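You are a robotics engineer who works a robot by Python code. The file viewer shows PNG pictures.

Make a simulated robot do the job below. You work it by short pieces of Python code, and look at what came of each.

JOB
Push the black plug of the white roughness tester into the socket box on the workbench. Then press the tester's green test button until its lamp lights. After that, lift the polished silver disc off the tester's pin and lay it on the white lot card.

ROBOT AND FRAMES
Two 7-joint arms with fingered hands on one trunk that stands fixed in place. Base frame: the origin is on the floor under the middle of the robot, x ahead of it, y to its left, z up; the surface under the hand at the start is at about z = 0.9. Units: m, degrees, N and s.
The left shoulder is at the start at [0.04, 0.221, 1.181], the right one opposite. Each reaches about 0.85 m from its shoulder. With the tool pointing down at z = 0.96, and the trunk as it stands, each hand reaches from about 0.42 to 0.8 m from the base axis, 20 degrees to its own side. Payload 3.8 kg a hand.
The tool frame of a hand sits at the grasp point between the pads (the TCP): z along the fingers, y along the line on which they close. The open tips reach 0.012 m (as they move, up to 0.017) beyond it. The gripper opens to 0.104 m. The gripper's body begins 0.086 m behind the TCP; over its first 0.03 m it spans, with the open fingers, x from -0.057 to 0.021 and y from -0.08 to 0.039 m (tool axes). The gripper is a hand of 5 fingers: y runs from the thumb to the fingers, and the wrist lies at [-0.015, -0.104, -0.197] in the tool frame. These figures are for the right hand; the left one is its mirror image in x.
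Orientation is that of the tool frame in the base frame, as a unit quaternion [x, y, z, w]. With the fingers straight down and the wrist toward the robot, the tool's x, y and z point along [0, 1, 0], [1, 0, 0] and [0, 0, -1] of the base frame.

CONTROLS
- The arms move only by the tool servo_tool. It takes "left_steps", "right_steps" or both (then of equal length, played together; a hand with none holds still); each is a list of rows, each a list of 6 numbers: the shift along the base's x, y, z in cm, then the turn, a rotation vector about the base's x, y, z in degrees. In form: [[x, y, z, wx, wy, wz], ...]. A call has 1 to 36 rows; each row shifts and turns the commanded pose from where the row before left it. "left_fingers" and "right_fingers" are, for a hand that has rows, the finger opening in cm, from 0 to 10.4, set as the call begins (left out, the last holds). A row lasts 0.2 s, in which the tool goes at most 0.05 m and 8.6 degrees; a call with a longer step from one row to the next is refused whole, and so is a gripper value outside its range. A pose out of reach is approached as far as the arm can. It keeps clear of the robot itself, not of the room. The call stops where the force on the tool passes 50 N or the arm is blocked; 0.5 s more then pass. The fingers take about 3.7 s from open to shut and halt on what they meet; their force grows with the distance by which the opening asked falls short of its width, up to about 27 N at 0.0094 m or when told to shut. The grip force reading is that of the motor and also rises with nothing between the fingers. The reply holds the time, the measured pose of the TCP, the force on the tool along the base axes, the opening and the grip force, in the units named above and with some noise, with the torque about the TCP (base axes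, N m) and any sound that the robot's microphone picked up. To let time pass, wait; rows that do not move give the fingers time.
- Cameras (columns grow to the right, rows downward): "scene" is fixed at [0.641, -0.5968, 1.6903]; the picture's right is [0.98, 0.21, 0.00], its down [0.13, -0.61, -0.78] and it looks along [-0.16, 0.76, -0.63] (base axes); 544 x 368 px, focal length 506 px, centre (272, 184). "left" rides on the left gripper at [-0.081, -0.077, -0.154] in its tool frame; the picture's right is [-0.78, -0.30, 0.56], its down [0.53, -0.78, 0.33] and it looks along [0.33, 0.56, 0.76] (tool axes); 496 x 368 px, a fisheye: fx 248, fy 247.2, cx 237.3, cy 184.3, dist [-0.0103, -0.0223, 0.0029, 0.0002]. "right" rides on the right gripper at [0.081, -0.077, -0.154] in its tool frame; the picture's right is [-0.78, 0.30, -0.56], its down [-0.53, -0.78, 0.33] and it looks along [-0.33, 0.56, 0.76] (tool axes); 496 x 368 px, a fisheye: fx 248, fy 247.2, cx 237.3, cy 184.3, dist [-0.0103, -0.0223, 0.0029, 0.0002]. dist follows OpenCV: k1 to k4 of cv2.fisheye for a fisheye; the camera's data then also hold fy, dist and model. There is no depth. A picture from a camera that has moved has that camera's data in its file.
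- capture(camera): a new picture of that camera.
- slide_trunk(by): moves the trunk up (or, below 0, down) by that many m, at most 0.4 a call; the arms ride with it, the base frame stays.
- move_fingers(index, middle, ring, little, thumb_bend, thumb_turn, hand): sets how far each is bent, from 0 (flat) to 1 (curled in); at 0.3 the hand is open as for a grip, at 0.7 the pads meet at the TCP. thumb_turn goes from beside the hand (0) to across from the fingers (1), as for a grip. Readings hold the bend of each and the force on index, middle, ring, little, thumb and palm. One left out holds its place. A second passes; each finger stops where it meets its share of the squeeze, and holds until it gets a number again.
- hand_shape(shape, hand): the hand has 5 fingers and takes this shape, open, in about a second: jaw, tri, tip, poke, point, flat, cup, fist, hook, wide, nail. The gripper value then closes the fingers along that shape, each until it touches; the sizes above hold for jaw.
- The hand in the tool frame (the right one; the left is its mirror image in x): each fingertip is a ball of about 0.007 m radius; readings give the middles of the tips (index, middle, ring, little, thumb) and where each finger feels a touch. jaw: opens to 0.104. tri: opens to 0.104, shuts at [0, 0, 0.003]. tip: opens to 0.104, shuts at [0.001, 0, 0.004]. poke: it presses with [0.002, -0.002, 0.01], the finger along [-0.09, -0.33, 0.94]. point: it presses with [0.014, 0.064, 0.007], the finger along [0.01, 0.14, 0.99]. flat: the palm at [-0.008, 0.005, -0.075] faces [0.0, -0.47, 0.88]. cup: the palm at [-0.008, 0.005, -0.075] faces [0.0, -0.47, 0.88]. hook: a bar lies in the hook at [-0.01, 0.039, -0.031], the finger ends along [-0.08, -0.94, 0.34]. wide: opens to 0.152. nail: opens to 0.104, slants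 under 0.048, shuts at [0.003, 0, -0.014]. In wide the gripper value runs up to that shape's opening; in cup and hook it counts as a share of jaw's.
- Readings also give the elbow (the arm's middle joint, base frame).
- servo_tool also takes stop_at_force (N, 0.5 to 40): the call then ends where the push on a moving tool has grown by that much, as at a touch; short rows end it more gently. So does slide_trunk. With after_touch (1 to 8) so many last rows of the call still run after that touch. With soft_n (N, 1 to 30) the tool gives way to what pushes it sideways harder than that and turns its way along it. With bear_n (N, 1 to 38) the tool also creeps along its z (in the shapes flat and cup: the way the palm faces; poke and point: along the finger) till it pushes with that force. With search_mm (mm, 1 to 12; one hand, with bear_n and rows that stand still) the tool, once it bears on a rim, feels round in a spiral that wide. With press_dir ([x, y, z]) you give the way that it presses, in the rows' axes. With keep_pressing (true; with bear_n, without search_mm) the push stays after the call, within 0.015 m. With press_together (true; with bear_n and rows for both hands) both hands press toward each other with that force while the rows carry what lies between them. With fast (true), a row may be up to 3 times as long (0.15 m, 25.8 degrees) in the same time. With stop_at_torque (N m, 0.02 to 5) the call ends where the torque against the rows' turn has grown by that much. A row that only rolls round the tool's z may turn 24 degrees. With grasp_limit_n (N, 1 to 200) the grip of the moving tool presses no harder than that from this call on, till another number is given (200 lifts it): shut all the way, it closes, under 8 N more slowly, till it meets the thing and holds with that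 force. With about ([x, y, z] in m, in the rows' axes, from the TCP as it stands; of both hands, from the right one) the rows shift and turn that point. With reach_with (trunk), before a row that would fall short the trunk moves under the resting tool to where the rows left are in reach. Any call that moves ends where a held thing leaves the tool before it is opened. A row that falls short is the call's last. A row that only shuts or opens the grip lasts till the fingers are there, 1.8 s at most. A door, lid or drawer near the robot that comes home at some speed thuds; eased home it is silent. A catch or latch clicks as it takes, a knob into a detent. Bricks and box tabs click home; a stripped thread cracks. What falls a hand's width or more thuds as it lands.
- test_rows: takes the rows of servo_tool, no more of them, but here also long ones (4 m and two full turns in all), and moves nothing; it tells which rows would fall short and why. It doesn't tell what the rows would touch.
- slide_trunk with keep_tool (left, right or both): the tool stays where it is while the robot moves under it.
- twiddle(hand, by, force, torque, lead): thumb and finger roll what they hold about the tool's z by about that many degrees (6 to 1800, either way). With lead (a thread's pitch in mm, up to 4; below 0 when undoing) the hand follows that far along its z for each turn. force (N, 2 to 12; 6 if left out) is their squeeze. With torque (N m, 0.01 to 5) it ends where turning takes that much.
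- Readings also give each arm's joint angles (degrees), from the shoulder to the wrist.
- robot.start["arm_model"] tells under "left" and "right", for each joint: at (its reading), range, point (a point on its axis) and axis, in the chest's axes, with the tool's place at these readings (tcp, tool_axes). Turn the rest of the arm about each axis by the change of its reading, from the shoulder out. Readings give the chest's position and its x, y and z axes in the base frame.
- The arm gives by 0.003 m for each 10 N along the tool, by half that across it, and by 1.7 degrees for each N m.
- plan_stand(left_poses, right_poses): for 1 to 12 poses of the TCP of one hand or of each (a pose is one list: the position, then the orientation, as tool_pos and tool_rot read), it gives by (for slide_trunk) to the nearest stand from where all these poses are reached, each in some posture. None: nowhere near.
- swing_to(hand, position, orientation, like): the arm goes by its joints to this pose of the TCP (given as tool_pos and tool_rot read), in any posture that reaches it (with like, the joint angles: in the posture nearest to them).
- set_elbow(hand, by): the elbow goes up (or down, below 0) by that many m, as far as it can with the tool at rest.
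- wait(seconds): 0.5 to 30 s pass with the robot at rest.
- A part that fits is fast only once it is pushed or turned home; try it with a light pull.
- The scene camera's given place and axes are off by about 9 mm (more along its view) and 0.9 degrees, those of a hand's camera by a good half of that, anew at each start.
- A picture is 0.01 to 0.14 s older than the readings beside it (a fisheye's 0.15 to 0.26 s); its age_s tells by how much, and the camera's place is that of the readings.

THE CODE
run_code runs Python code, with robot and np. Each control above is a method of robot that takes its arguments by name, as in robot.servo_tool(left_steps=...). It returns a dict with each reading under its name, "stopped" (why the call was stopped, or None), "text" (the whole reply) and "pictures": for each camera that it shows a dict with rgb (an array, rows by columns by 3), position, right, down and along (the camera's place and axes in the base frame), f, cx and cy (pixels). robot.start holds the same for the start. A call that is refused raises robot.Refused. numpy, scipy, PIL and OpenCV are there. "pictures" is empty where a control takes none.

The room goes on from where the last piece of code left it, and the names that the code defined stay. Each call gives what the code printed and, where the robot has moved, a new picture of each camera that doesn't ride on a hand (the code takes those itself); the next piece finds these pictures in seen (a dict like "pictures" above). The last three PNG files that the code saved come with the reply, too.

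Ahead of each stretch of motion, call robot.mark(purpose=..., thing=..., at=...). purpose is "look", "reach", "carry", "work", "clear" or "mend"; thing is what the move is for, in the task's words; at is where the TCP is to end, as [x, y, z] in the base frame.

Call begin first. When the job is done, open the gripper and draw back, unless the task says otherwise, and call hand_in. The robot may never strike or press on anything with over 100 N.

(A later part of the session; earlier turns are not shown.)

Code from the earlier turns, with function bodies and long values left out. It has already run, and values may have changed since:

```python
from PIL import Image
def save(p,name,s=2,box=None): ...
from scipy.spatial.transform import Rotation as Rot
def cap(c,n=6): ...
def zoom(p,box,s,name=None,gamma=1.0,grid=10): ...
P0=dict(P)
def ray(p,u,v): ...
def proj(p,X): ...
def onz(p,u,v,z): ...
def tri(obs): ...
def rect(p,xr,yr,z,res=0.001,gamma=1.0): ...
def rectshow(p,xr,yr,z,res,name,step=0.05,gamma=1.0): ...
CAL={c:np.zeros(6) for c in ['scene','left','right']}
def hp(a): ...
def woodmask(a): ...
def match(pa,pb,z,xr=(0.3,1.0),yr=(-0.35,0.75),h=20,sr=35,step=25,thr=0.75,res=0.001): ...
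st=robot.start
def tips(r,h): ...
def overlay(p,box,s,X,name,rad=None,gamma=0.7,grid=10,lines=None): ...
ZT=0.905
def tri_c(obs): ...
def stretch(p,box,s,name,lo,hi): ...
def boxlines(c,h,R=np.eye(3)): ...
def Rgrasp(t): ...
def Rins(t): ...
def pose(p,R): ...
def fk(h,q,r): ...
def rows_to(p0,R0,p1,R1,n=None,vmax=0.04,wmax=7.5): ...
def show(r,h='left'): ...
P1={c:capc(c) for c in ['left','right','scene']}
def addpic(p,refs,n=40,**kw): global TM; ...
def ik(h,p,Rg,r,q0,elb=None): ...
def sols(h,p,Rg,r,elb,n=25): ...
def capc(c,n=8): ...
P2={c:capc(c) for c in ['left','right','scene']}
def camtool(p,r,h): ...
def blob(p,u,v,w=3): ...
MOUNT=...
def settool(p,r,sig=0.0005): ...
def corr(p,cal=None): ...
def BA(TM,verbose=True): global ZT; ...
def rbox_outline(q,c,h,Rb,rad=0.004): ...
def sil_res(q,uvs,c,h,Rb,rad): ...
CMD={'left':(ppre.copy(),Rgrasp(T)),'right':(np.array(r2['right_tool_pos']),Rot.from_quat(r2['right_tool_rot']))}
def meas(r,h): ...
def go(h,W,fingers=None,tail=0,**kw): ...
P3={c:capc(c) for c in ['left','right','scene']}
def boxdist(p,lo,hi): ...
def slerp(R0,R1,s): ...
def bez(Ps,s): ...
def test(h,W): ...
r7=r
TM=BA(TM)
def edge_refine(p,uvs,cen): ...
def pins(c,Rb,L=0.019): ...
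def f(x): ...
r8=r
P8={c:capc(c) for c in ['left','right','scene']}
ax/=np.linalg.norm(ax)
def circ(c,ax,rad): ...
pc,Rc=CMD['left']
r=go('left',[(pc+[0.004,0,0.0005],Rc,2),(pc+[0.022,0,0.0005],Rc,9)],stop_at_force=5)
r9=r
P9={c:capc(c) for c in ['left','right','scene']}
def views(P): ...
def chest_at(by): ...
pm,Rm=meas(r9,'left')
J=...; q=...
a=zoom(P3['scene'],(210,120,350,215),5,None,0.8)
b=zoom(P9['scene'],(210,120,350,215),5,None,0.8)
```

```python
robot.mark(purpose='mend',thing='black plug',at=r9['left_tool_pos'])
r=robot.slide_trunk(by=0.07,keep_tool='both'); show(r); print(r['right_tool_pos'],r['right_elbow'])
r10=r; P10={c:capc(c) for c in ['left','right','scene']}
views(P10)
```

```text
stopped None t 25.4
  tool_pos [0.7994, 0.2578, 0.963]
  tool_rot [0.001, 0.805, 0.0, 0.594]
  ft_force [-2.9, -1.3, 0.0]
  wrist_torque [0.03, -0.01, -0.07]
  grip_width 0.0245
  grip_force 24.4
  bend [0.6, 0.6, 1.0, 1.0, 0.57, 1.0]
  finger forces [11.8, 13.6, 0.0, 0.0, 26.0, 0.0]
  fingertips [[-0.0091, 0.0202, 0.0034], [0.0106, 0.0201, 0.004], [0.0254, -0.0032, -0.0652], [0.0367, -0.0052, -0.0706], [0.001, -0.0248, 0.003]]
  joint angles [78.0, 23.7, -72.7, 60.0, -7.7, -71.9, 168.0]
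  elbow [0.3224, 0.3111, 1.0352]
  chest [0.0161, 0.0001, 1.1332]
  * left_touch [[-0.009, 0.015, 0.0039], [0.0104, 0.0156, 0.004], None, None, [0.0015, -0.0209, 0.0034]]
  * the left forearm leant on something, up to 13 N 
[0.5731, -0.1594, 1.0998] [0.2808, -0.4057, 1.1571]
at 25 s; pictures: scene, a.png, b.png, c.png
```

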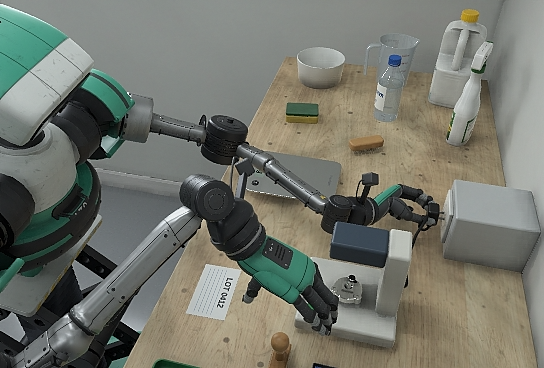

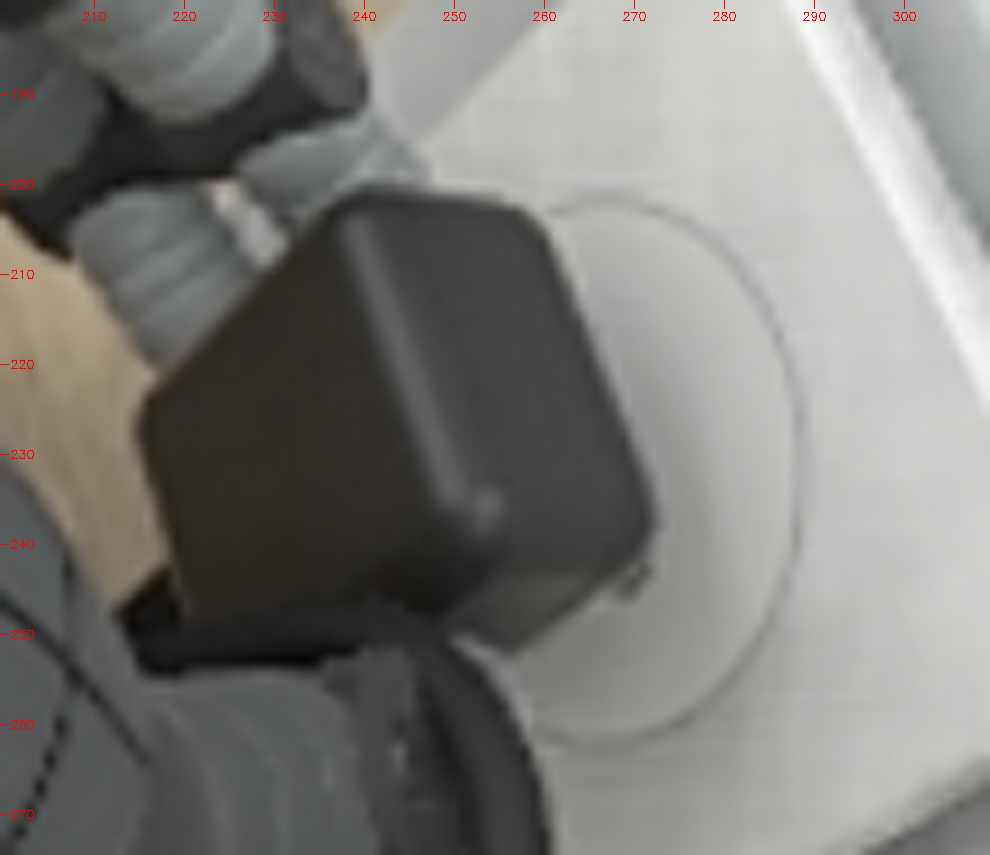

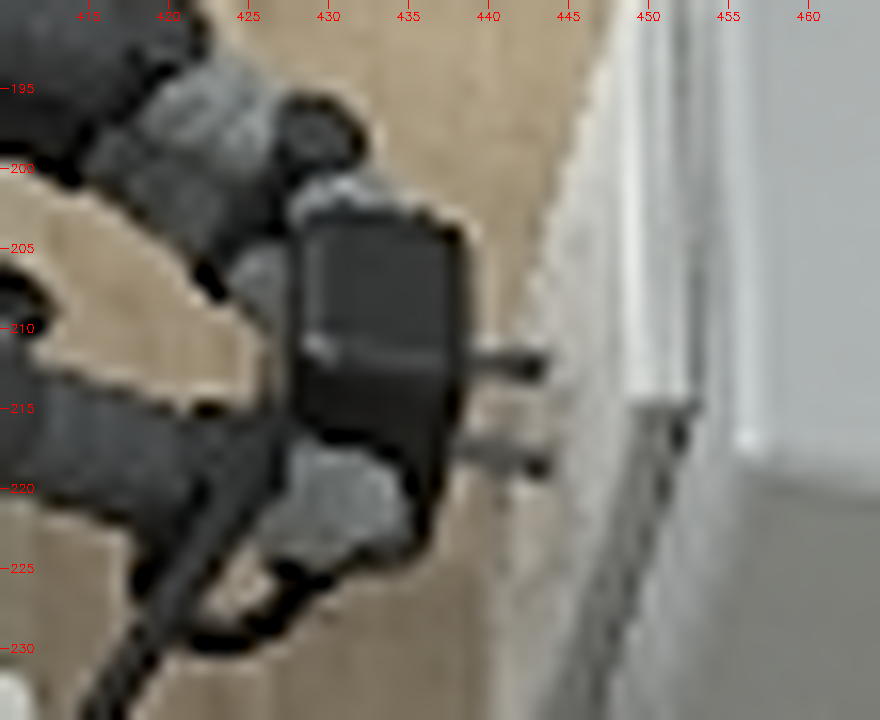

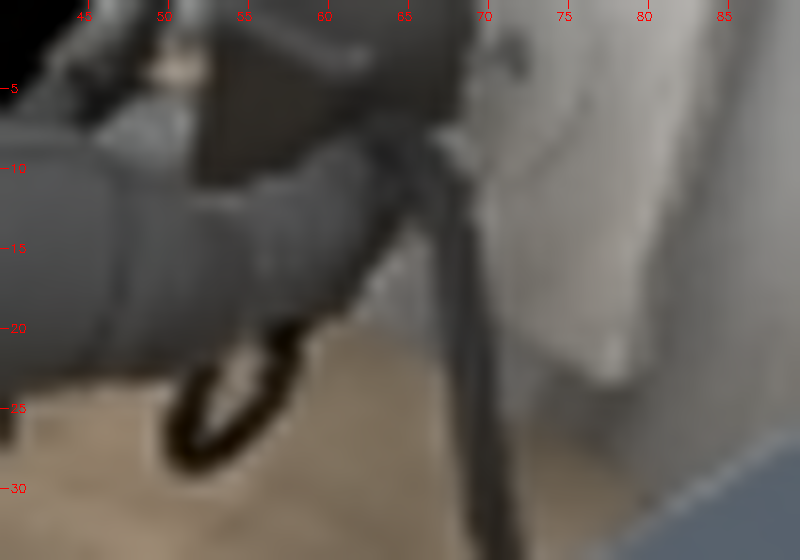

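```python
robot.mark(purpose='work',thing='black plug into the socket box',at=[0.813,0.258,0.9635])
CMD['left']=meas(r10,'left'); CMD['right']=meas(r10,'right')
pc,Rc=CMD['left']
r=go('left',[(pc+[0.022,0,0.0005],Rc,11)],stop_at_force=24); show(r)
r11=r; P11={c:capc(c) for c in ['left','right','scene']}
views(P11)
```

```text
err [-7.6 -0.6  1.3] [-0.0922  0.0001 -0.068 ]
stopped None t 27.9
  tool_pos [0.8138, 0.2572, 0.9648]
  tool_rot [0.001, 0.805, -0.001, 0.594]
  ft_force [-20.7, -1.4, -1.4]
  wrist_torque [-0.04, -0.02, -0.12]
  grip_width 0.0246
  grip_force 24.5
  bend [0.6, 0.61, 1.0, 1.0, 0.58, 1.0]
  finger forces [12.5, 15.4, 0.0, 0.1, 28.7, 0.0]
  fingertips [[-0.0081, 0.019, 0.0042], [0.0098, 0.0193, 0.004], [0.0254, -0.0032, -0.0652], [0.0367, -0.0052, -0.0706], [0.0023, -0.0246, 0.002]]
  joint angles [76.7, 18.9, -66.4, 52.2, -12.0, -67.6, 165.1]
  elbow [0.3232, 0.2907, 1.0286]
  chest [0.0137, 0.0006, 1.1334]
  * left_touch [[-0.008, 0.0148, 0.0037], [0.0105, 0.0147, 0.0037], None, None, [0.0018, -0.0203, 0.0036]]
  * left joints allow a turn about the tool's z of [190.0, -190.0]
  * heard snap
at 28 s; pictures: scene, a.png, b.png, c.png
```

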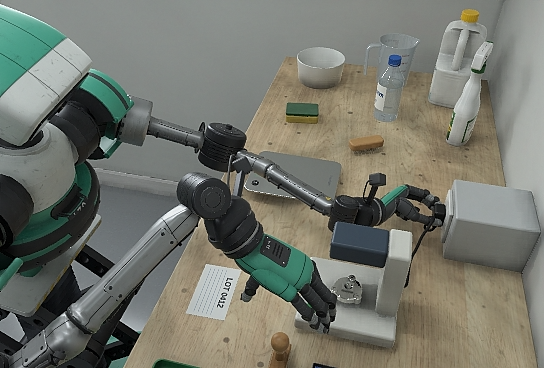

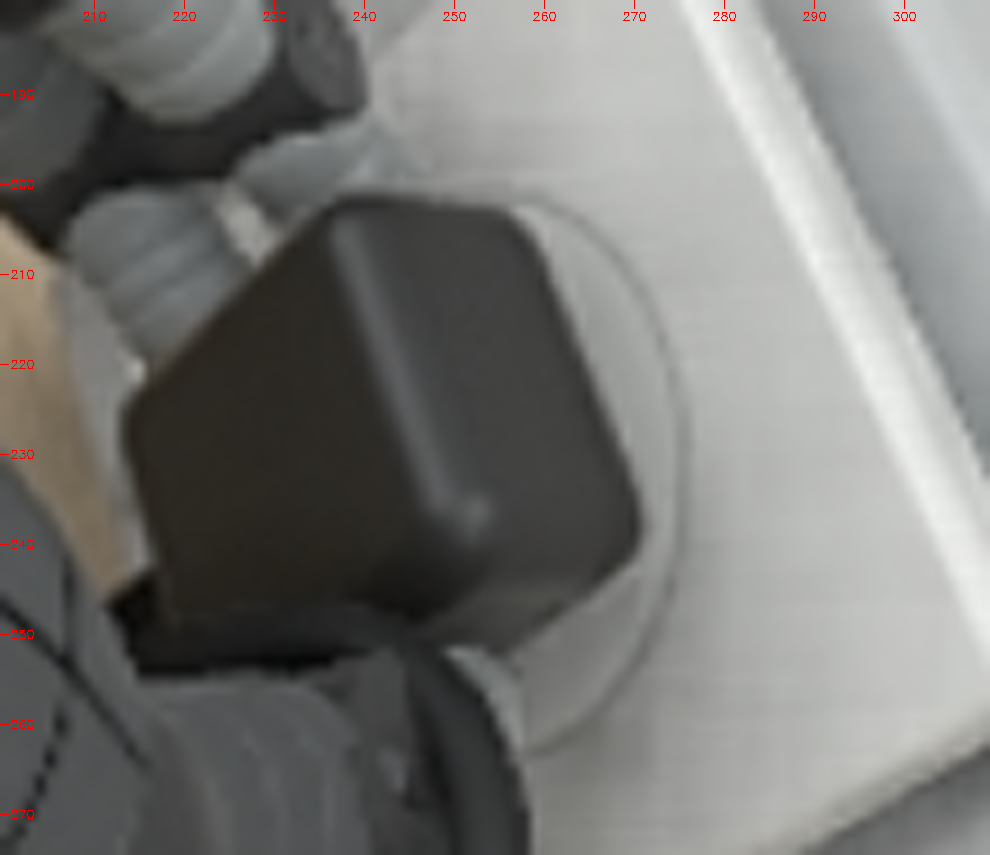

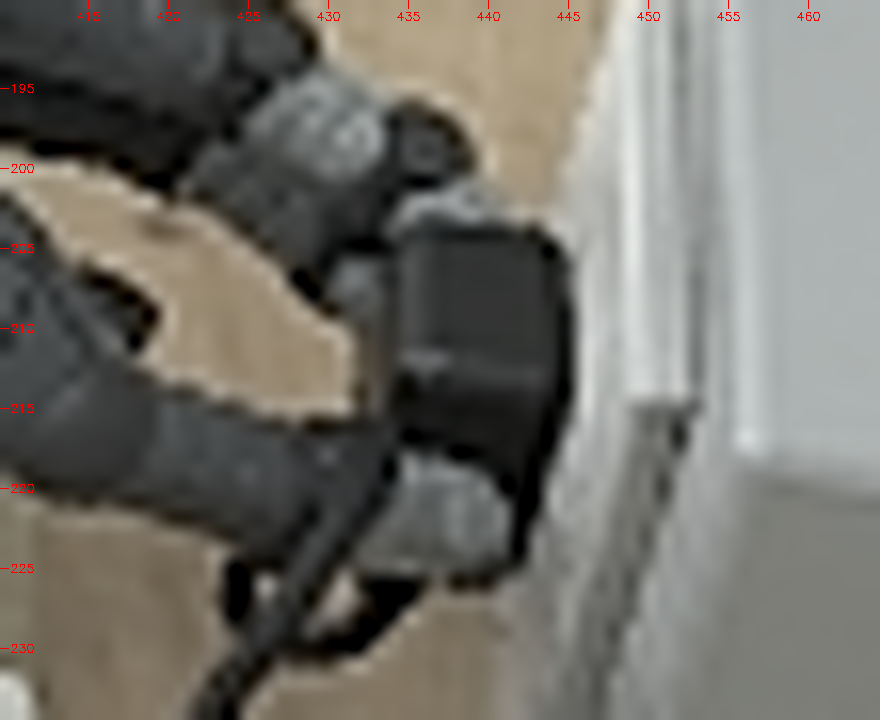

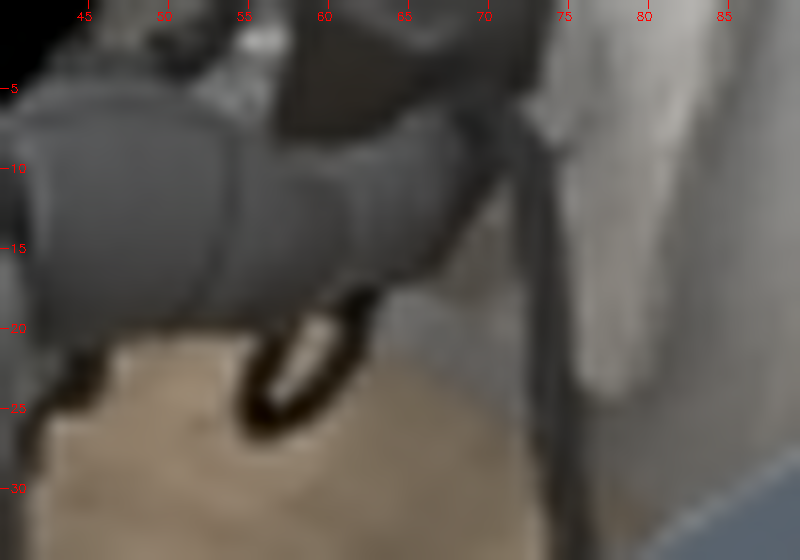

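```python
pc,Rc=CMD['left']
r=go('left',[(pc+[-0.0098,0,0.0003],Rc,4)],tail=2); show(r)
r12=r; P12={c:capc(c) for c in ['left','right','scene']}
views(P12)
```

```text
err [-0.5  0.5  1.2] [ 0.1602 -0.0001 -0.0242]
stopped None t 29.2
  tool_pos [0.8111, 0.2583, 0.965]
  tool_rot [0.002, 0.805, 0.001, 0.594]
  ft_force [-1.6, -1.0, -1.5]
  wrist_torque [0.04, 0.0, 0.01]
  grip_width 0.0238
  grip_force 23.6
  bend [0.6, 0.61, 1.0, 1.0, 0.58, 1.0]
  finger forces [12.0, 14.1, 0.1, 0.1, 26.8, 0.1]
  fingertips [[-0.0093, 0.0191, 0.0034], [0.0098, 0.0193, 0.004], [0.0254, -0.0032, -0.0652], [0.0367, -0.0052, -0.0706], [0.0008, -0.0248, 0.0039]]
  joint angles [76.2, 19.9, -66.1, 54.6, -12.3, -68.8, 165.0]
  elbow [0.3205, 0.2931, 1.0264]
  chest [0.0183, -0.0002, 1.1322]
  * left_mean force [-1.91, -0.03, -0.89]
  * left_touch [[-0.0088, 0.0141, 0.0046], [0.0102, 0.0153, 0.0044], None, None, [0.0014, -0.0213, 0.0027]]
  * right_mean force [0.17, -0.16, 0.44]
  * left joints allow a turn about the tool's z of [200.0, -200.0]
at 29 s; pictures: scene, a.png, b.png, c.png
```

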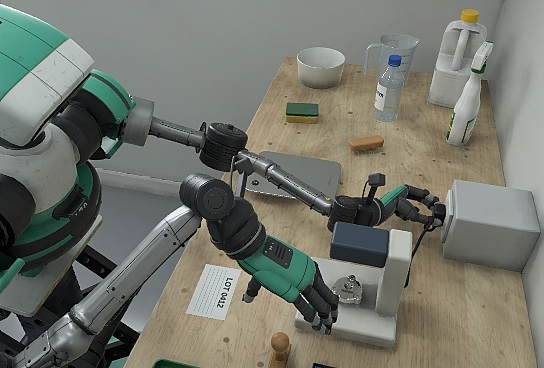

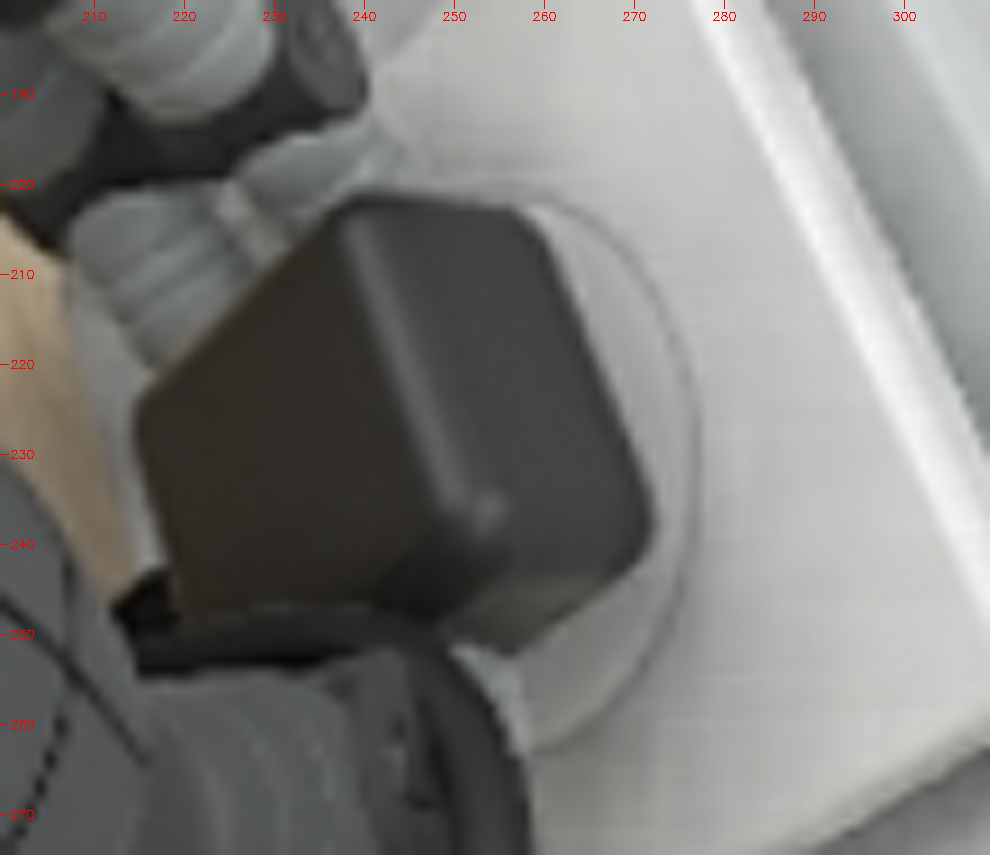

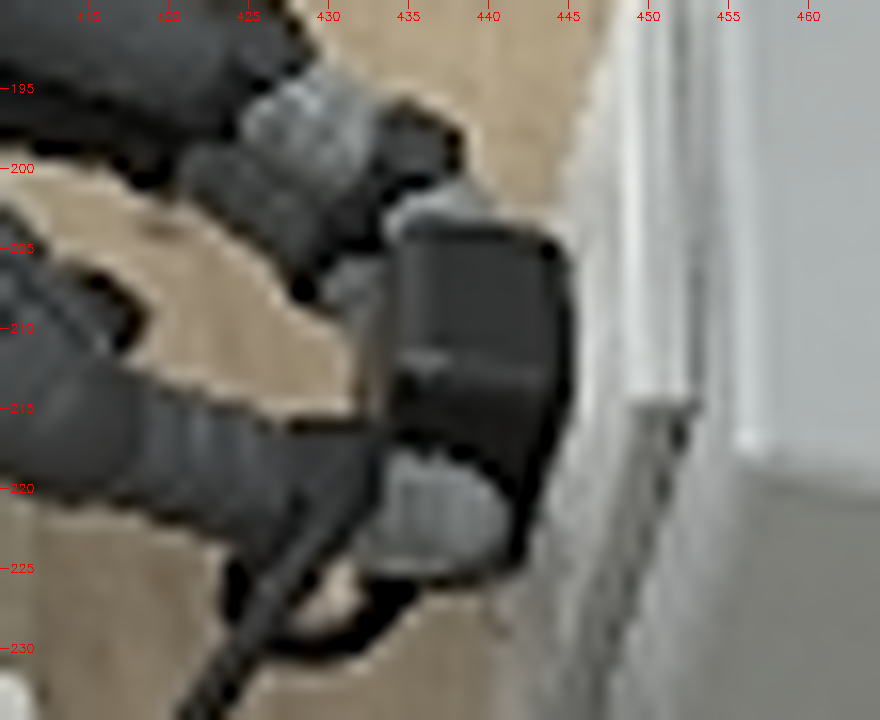

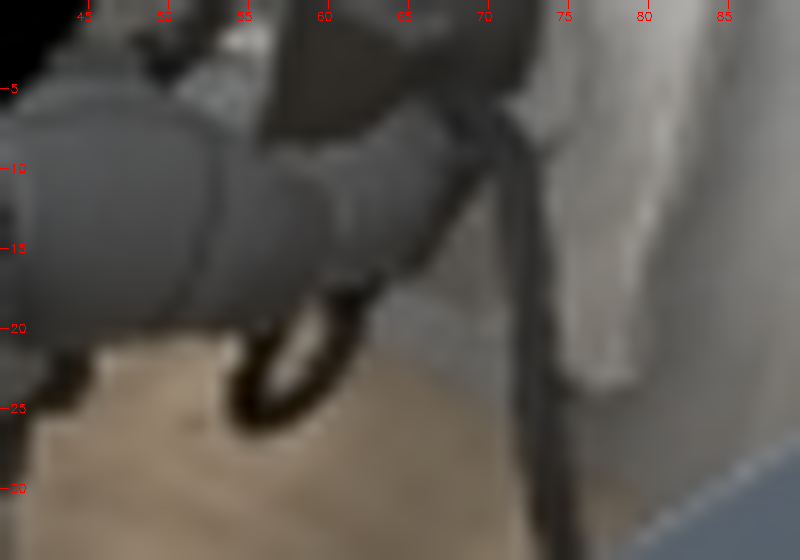

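```python
pc,Rc=CMD['left']
r=go('left',[(pc+[-0.002,0,0],Rc,1)],tail=2); show(r)
r13=r; P13={c:capc(c) for c in ['left','right','scene']}
views(P13)
```

```text
err [1.1 0.5 1.1] [ 0.1603 -0.0682 -0.0243]
stopped None t 29.9
  tool_pos [0.8107, 0.2583, 0.9649]
  tool_rot [0.002, 0.804, 0.001, 0.594]
  ft_force [3.0, -1.0, -1.9]
  wrist_torque [0.06, -0.04, 0.0]
  grip_width 0.0233
  grip_force 23.9
  bend [0.6, 0.61, 1.0, 1.0, 0.57, 1.0]
  finger forces [11.7, 13.5, 0.0, 0.0, 26.0, 0.1]
  fingertips [[-0.0093, 0.0191, 0.0034], [0.0098, 0.0193, 0.004], [0.0254, -0.0032, -0.0652], [0.0367, -0.0052, -0.0706], [0.0008, -0.0248, 0.0039]]
  joint angles [76.0, 20.2, -66.1, 55.1, -12.3, -69.0, 165.0]
  elbow [0.3217, 0.2951, 1.0273]
  chest [0.0191, -0.0008, 1.1339]
  * left_mean force [2.43, -0.35, -1.23]
  * left_touch [[-0.0084, 0.015, 0.0039], [0.009, 0.0148, 0.0039], None, None, [0.0007, -0.0202, 0.0028]]
  * right_mean force [-0.31, 0.69, -0.1]
  * left joints allow a turn about the tool's z of [200.0, -200.0]
at 30 s; pictures: scene, a.png, b.png, c.png
```

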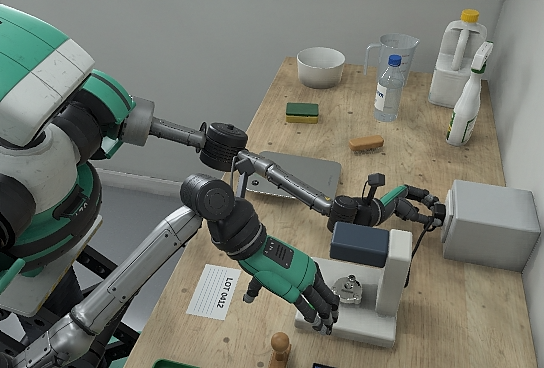

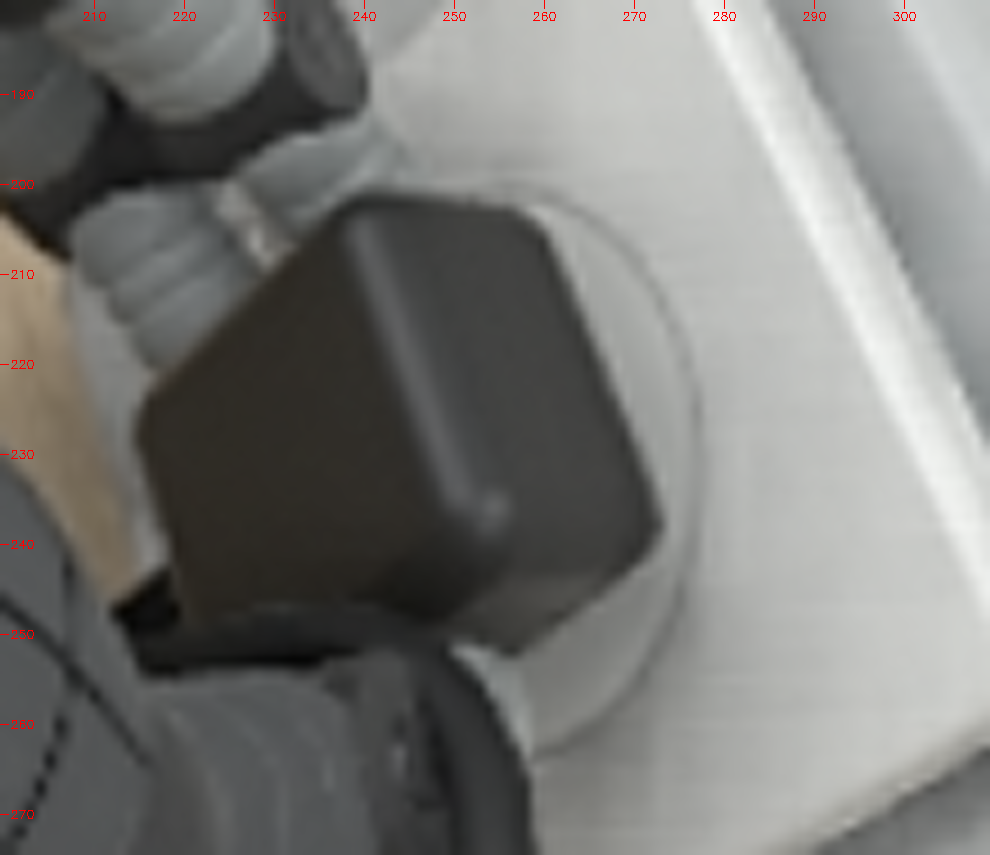

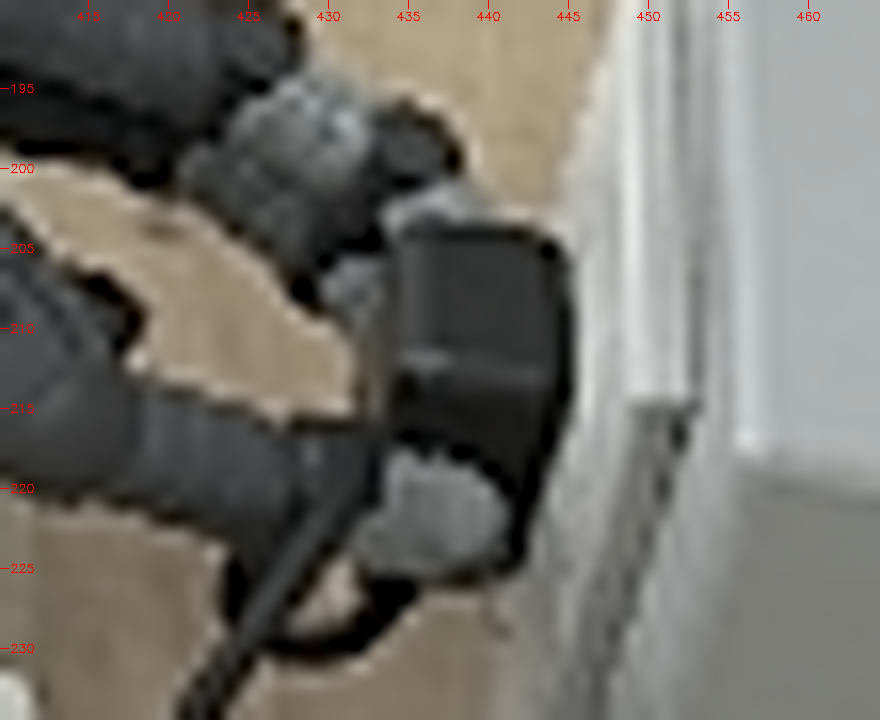

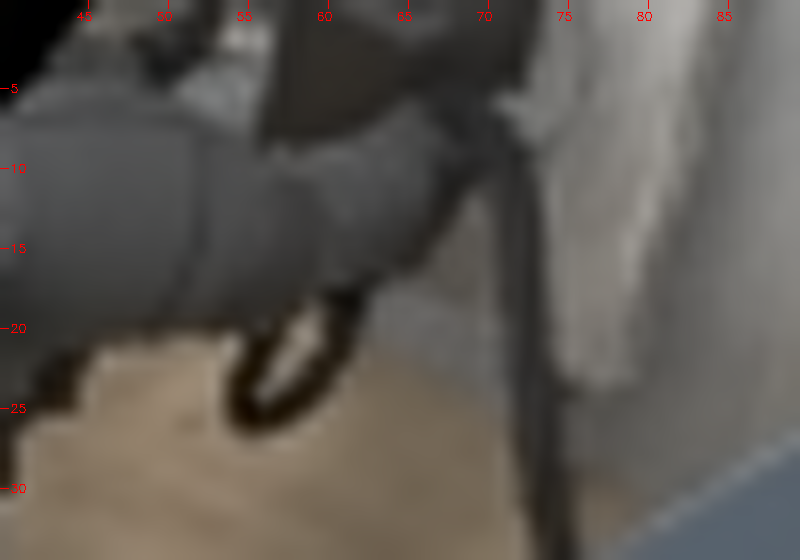

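```python
RD=Rot.from_matrix(np.array([[0,1,0],[1,0,0],[0,0,-1]]).T)
def virt(h,p,Rt):
    q=dict(P0[h]); q['position']=np.array(p)+Rt.apply(MOUNT[h][0]); q['right'],q['down'],q['along']=(Rt*MOUNT[h][1]).as_matrix().T; q['d']=0
    return corr(q)
def sim(h,W,r,every=1):
    q=np.array(r[h+'_joint angles']); p0,R0=CMD[h]; k=0
    for w in W:
        n=w[2] if len(w)>2 else len(rows_to(p0,R0,w[0],w[1]))
        for i in range(1,n+1):
            p=p0+(np.array(w[0])-p0)*i/n; Rg=slerp(R0,w[1],i/n); q,e,J=ik(h,p,Rg,r,q)
        k+=1
        if k%every==0 or w is W[-1]: print(p,np.round(q),'elb',J[3],'wr',J[5],round(e,2))
        p0,R0=np.array(w[0]),w[1]
pk=np.array([0.57,0.28,1.06]); Rk=Rot.from_euler('z',-20,degrees=True)*Rot.from_euler('y',-22,degrees=True)*RD
v=virt('left',pk,Rk); print(v['position'],proj(v,[[0.654,0.02,0.95],[0.61,0.02,1.09],[0.594,-0.035,0.94],[0.4,0,0.9],[0.83,0.256,0.965],[0.71,0.05,1.09]]))
pc,Rc=CMD['left']
Wl=[(pc+[-0.01,0,0.003],Rc,1),(pc+[-0.03,0,0.012],Rc,1)]
N=16
for i in range(1,N+1):
    s=i/N; Wl.append((bez([pc+[-0.03,0,0.012],[0.68,0.27,1.04],pk],s),slerp(Rc,Rk,s),1))
print(np.degrees((Rk*Rc.inv()).magnitude())/N)
sim('left',Wl,r13); test('left',Wl)
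```

```text
[0.4261 0.2474 1.1689] [[391.5206 103.2125]
 [375.6572  14.6851]
 [439.1139  94.6775]
 [538.0023 178.8804]
 [233.0739 169.6525]
 [309.7496  33.8325]]
7.107749892860639
[0.7996 0.2578 0.9668] [ 75.  23. -66.  61. -12. -72. 164.] elb [0.3169 0.31   1.0216] wr [0.6065 0.1537 1.0105] 0.0
[0.7796 0.2578 0.9758] [ 73.  27. -65.  70. -11. -76. 163.] elb [0.308  0.3294 1.0186] wr [0.5865 0.1537 1.0195] 0.0
[0.7671 0.2593 0.9837] [ 73.  33. -67.  77. -10. -75. 158.] elb [0.2961 0.3559 1.0217] wr [0.5669 0.1686 1.0253] 0.0
[0.7545 0.2608 0.9912] [ 73.  38. -68.  84.  -9. -73. 153.] elb [0.2835 0.3797 1.0275] wr [0.5484 0.1842 1.032 ] 0.0
[0.7419 0.2623 0.9983] [ 73.  43. -69.  90.  -7. -70. 148.] elb [0.2703 0.4012 1.0353] wr [0.531  0.2002 1.0398] 0.0
[0.7291 0.2638 1.0051] [ 74.  48. -70.  95.  -5. -66. 142.] elb [0.2564 0.4203 1.0446] wr [0.5149 0.2164 1.0486] 0.0
[0.7163 0.2652 1.0116] [ 75.  53. -70.  99.  -2. -63. 136.] elb [0.2421 0.4373 1.0549] wr [0.5    0.2327 1.0584] 0.0
[0.7034 0.2666 1.0177] [ 76.  58. -71. 103.   1. -59. 130.] elb [0.2275 0.452  1.0658] wr [0.4865 0.2487 1.0691] 0.0
[0.6905 0.2681 1.0235] [ 78.  62. -72. 106.   5. -54. 123.] elb [0.2129 0.4645 1.0767] wr [0.4742 0.2642 1.0806] 0.0
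[0.6774 0.2695 1.029 ] [ 80.  66. -73. 109.  10. -50. 116.] elb [0.1987 0.4749 1.0873] wr [0.4633 0.2791 1.093 ] 0.0
[0.6643 0.2708 1.034 ] [ 82.  69. -74. 111.  16. -45. 107.] elb [0.185  0.4833 1.0973] wr [0.4536 0.2931 1.1059] 0.0
[0.651  0.2722 1.0388] [ 85.  72. -75. 112.  23. -42.  96.] elb [0.1724 0.4899 1.1063] wr [0.4452 0.306  1.1195] 0.0
[0.6377 0.2735 1.0432] [ 88.  75. -76. 113.  32. -39.  84.] elb [0.1611 0.4949 1.1139] wr [0.4379 0.3177 1.1334] 0.0
[0.6243 0.2749 1.0472] [ 91.  77. -77. 114.  42. -37.  71.] elb [0.1514 0.4985 1.12  ] wr [0.4316 0.3279 1.1476] 0.0
[0.6109 0.2762 1.0509] [ 93.  79. -77. 114.  52. -37.  56.] elb [0.1435 0.5011 1.1246] wr [0.4263 0.3366 1.1619] 0.0
[0.5973 0.2775 1.0543] [ 95.  80. -77. 114.  63. -38.  42.] elb [0.1376 0.5029 1.1281] wr [0.4218 0.3437 1.1761] 0.0
[0.5837 0.2787 1.0573] [ 96.  81. -76. 114.  72. -41.  30.] elb [0.1336 0.5039 1.1308] wr [0.418  0.349  1.1901] 0.0
[0.57 0.28 1.06] [ 98.  81. -75. 114.  79. -45.  19.] elb [0.1314 0.5045 1.133 ] wr [0.4148 0.3525 1.2038] 0.0
every row is in reach
left fingertips at the last pose, as now bent (base frame): [[0.586, 0.265, 1.064], [0.592, 0.283, 1.064], [0.553, 0.313, 1.119], [0.554, 0.325, 1.125], [0.551, 0.288, 1.049]]
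at 30 s; pictures: scene
```

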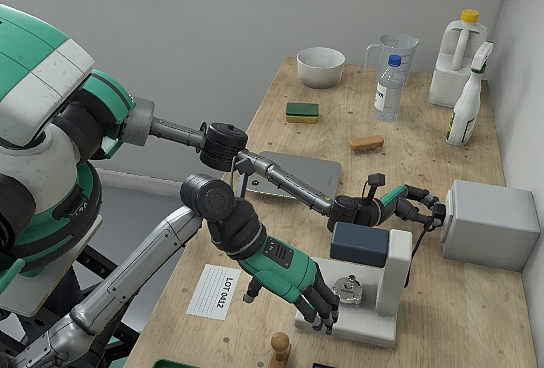

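```python
robot.mark(purpose='clear',thing='black plug',at=pk.tolist())
r=robot.servo_tool(left_steps=[[0]*6],left_fingers=6.0); print(r['left_grip_width'],r['left_finger forces'],r['left_ft_force'],r['left_elbow'],r['stopped'])
assert r['left_grip_width']>0.045
r=go('left',Wl,tail=2); show(r); show(r,'right')
r14=r; P14={c:capc(c) for c in ['left','right','scene']}
for h in ['left','right']: settool(P14[h],r14)
save(P14['left'],'a.png',2.5); save(P14['right'],'b.png',2.5); zoom(P14['scene'],(400,180,470,250),12,'c.png',0.8,5)
```

```text
0.0617 [0.0, 0.1, 0.0, 0.1, 0.0, 0.0] [-0.1, 3.0, -4.0] [0.3222, 0.2931, 1.027] None
err [1.3 1.1 1.2] [-0.285   0.1082 -0.2186]
stopped None t 35.5
  tool_pos [0.5713, 0.2811, 1.0612]
  tool_rot [0.805, 0.562, 0.107, 0.158]
  ft_force [-0.2, 0.3, -0.2]
  wrist_torque [0.0, 0.01, -0.01]
  grip_width 0.0599
  grip_force 0.0
  bend [0.47, 0.47, 0.95, 0.96, 0.48, 0.99]
  finger forces [0.1, 0.1, 0.0, 0.1, 0.1, 0.0]
  fingertips [[-0.0087, 0.0369, 0.0036], [0.0095, 0.0379, 0.0043], [0.0246, -0.007, -0.0551], [0.0357, -0.0082, -0.0608], [0.0002, -0.0378, 0.0032]]
  joint angles [91.2, 80.3, -68.2, 113.5, 78.5, -46.0, 18.3]
  elbow [0.1339, 0.5008, 1.1267]
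  chest [0.0167, -0.0007, 1.1338]
  * left_mean force [-0.9, 0.25, -0.47]
  * right_mean force [0.15, 0.47, -0.04]
  * left joints allow a turn about the tool's z of [180.0, -160.0]
stopped None t 35.5
  tool_pos [0.5734, -0.1591, 1.101]
  tool_rot [0.708, 0.706, 0.0, 0.0]
  ft_force [-0.1, -0.5, 0.5]
  wrist_torque [0.04, 0.02, 0.04]
  grip_width 0.1039
  grip_force 0.0
  bend [0.3, 0.3, 0.3, 0.3, 0.3, 0.97]
  finger forces [0.0, 0.0, 0.0, 0.0, 0.0, 0.1]
  fingertips [[0.0063, 0.0583, 0.0027], [-0.011, 0.059, 0.0031], [-0.0274, 0.0593, -0.0005], [-0.043, 0.0567, -0.0193], [-0.0003, -0.059, 0.0019]]
  joint angles [103.7, 44.5, -67.2, 99.1, -112.6, 92.2, -130.4]
  elbow [0.2831, -0.4053, 1.1557]
  chest [0.0167, -0.0007, 1.1338]
  * left_mean force [-0.9, 0.25, -0.47]
  * right_mean force [0.15, 0.47, -0.04]
  * left joints allow a turn about the tool's z of [180.0, -160.0]
at 35 s; pictures: scene, a.png, b.png, c.png
```

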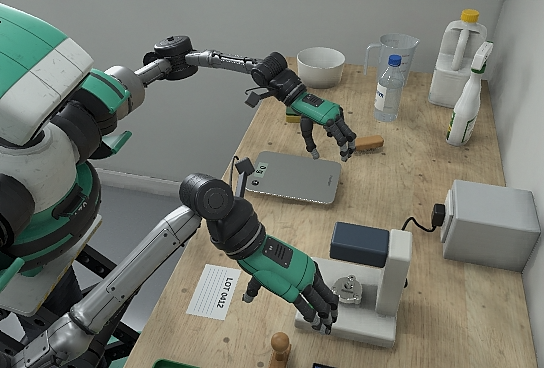

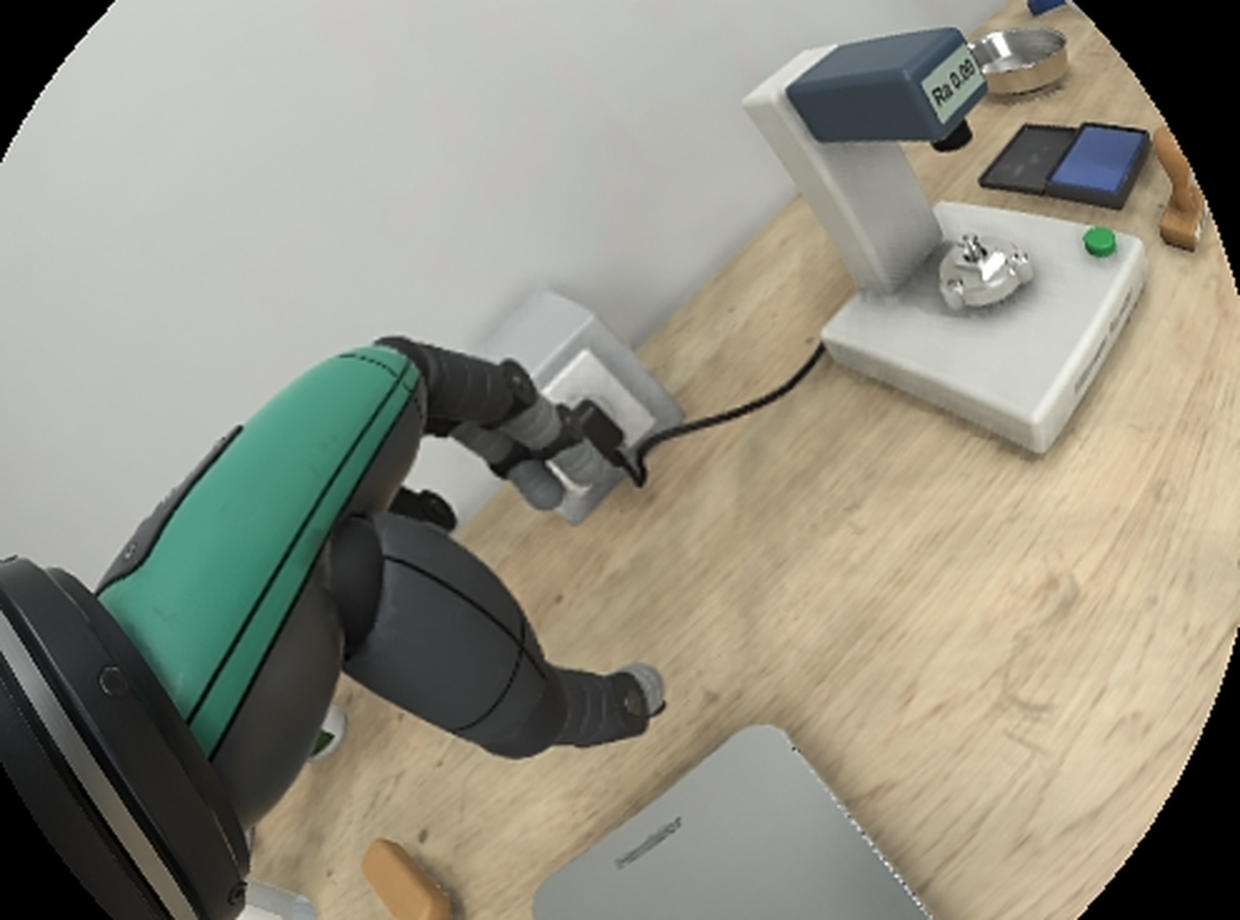

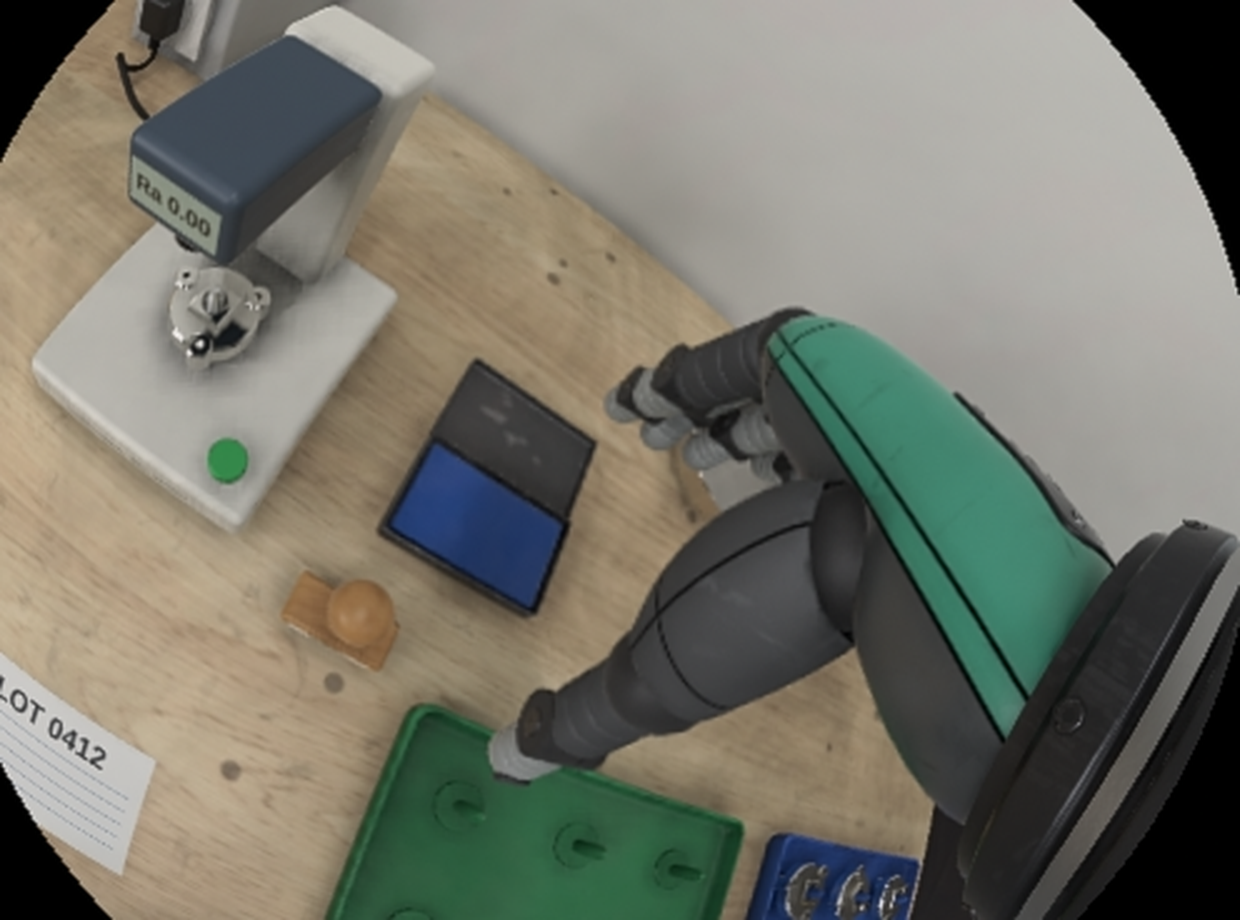

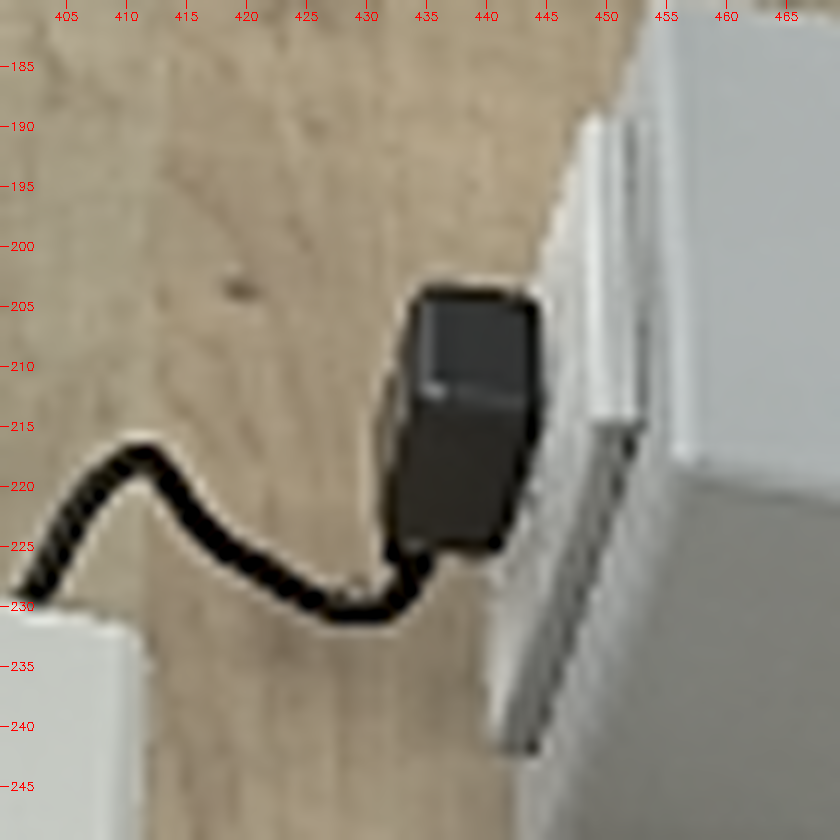

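```python
Image.fromarray(np.hstack([zoom(p['scene'],(425,198,452,232),16,None,0.8,5) for p in (P11,P13,P14)])).save('a.png')
for p in (P11,P12,P13,P14):
    g=p['scene']['rgb'].mean(2); print(np.round(g[207:214,440:448].mean(0)),np.round(g[217:223,439:447].mean(0)))
zoom(P14['left'],(345,35,465,145),9,'b.png',1)
zoom(P14['right'],(50,80,125,200),9,'c.png',1)
addpic(P14['left'],[P2['left'],P14['scene']],step=20,n=25); addpic(P14['right'],[P0['right'],P0['left']],n=25)
TM=BA(TM,False); print(CAL,ZT)
```

```text
[ 36.  36.  36.  37.  26.  27. 175. 178.] [ 56.  52.  32.   7.   8.  79. 140. 145.]
[ 37.  36.  36.  37.  25.  27. 176. 179.] [ 63.  50.  24.   7.  12.  80. 140. 146.]
[ 36.  36.  37.  37.  26.  27. 176. 179.] [ 64.  52.  23.   7.  15.  78. 138. 146.]
[ 37.  37.  37.  34.  13. 110. 158. 179.] [ 25.  24.  23.  16.  36.  93. 143. 148.]
left left 25
left scene 25
right right 25
right left 25
{'scene': array([ 0.0094,  0.0017, -0.0158, -0.007 , -0.0154, -0.0296]), 'left': array([ 0.0019,  0.0004,  0.0067, -0.0062, -0.0067,  0.0063]), 'right': array([ 0.0005,  0.0051,  0.0104, -0.0069,  0.0051, -0.0067])} 0.8989317038724254
at 35 s; pictures: a.png, b.png, c.png
```

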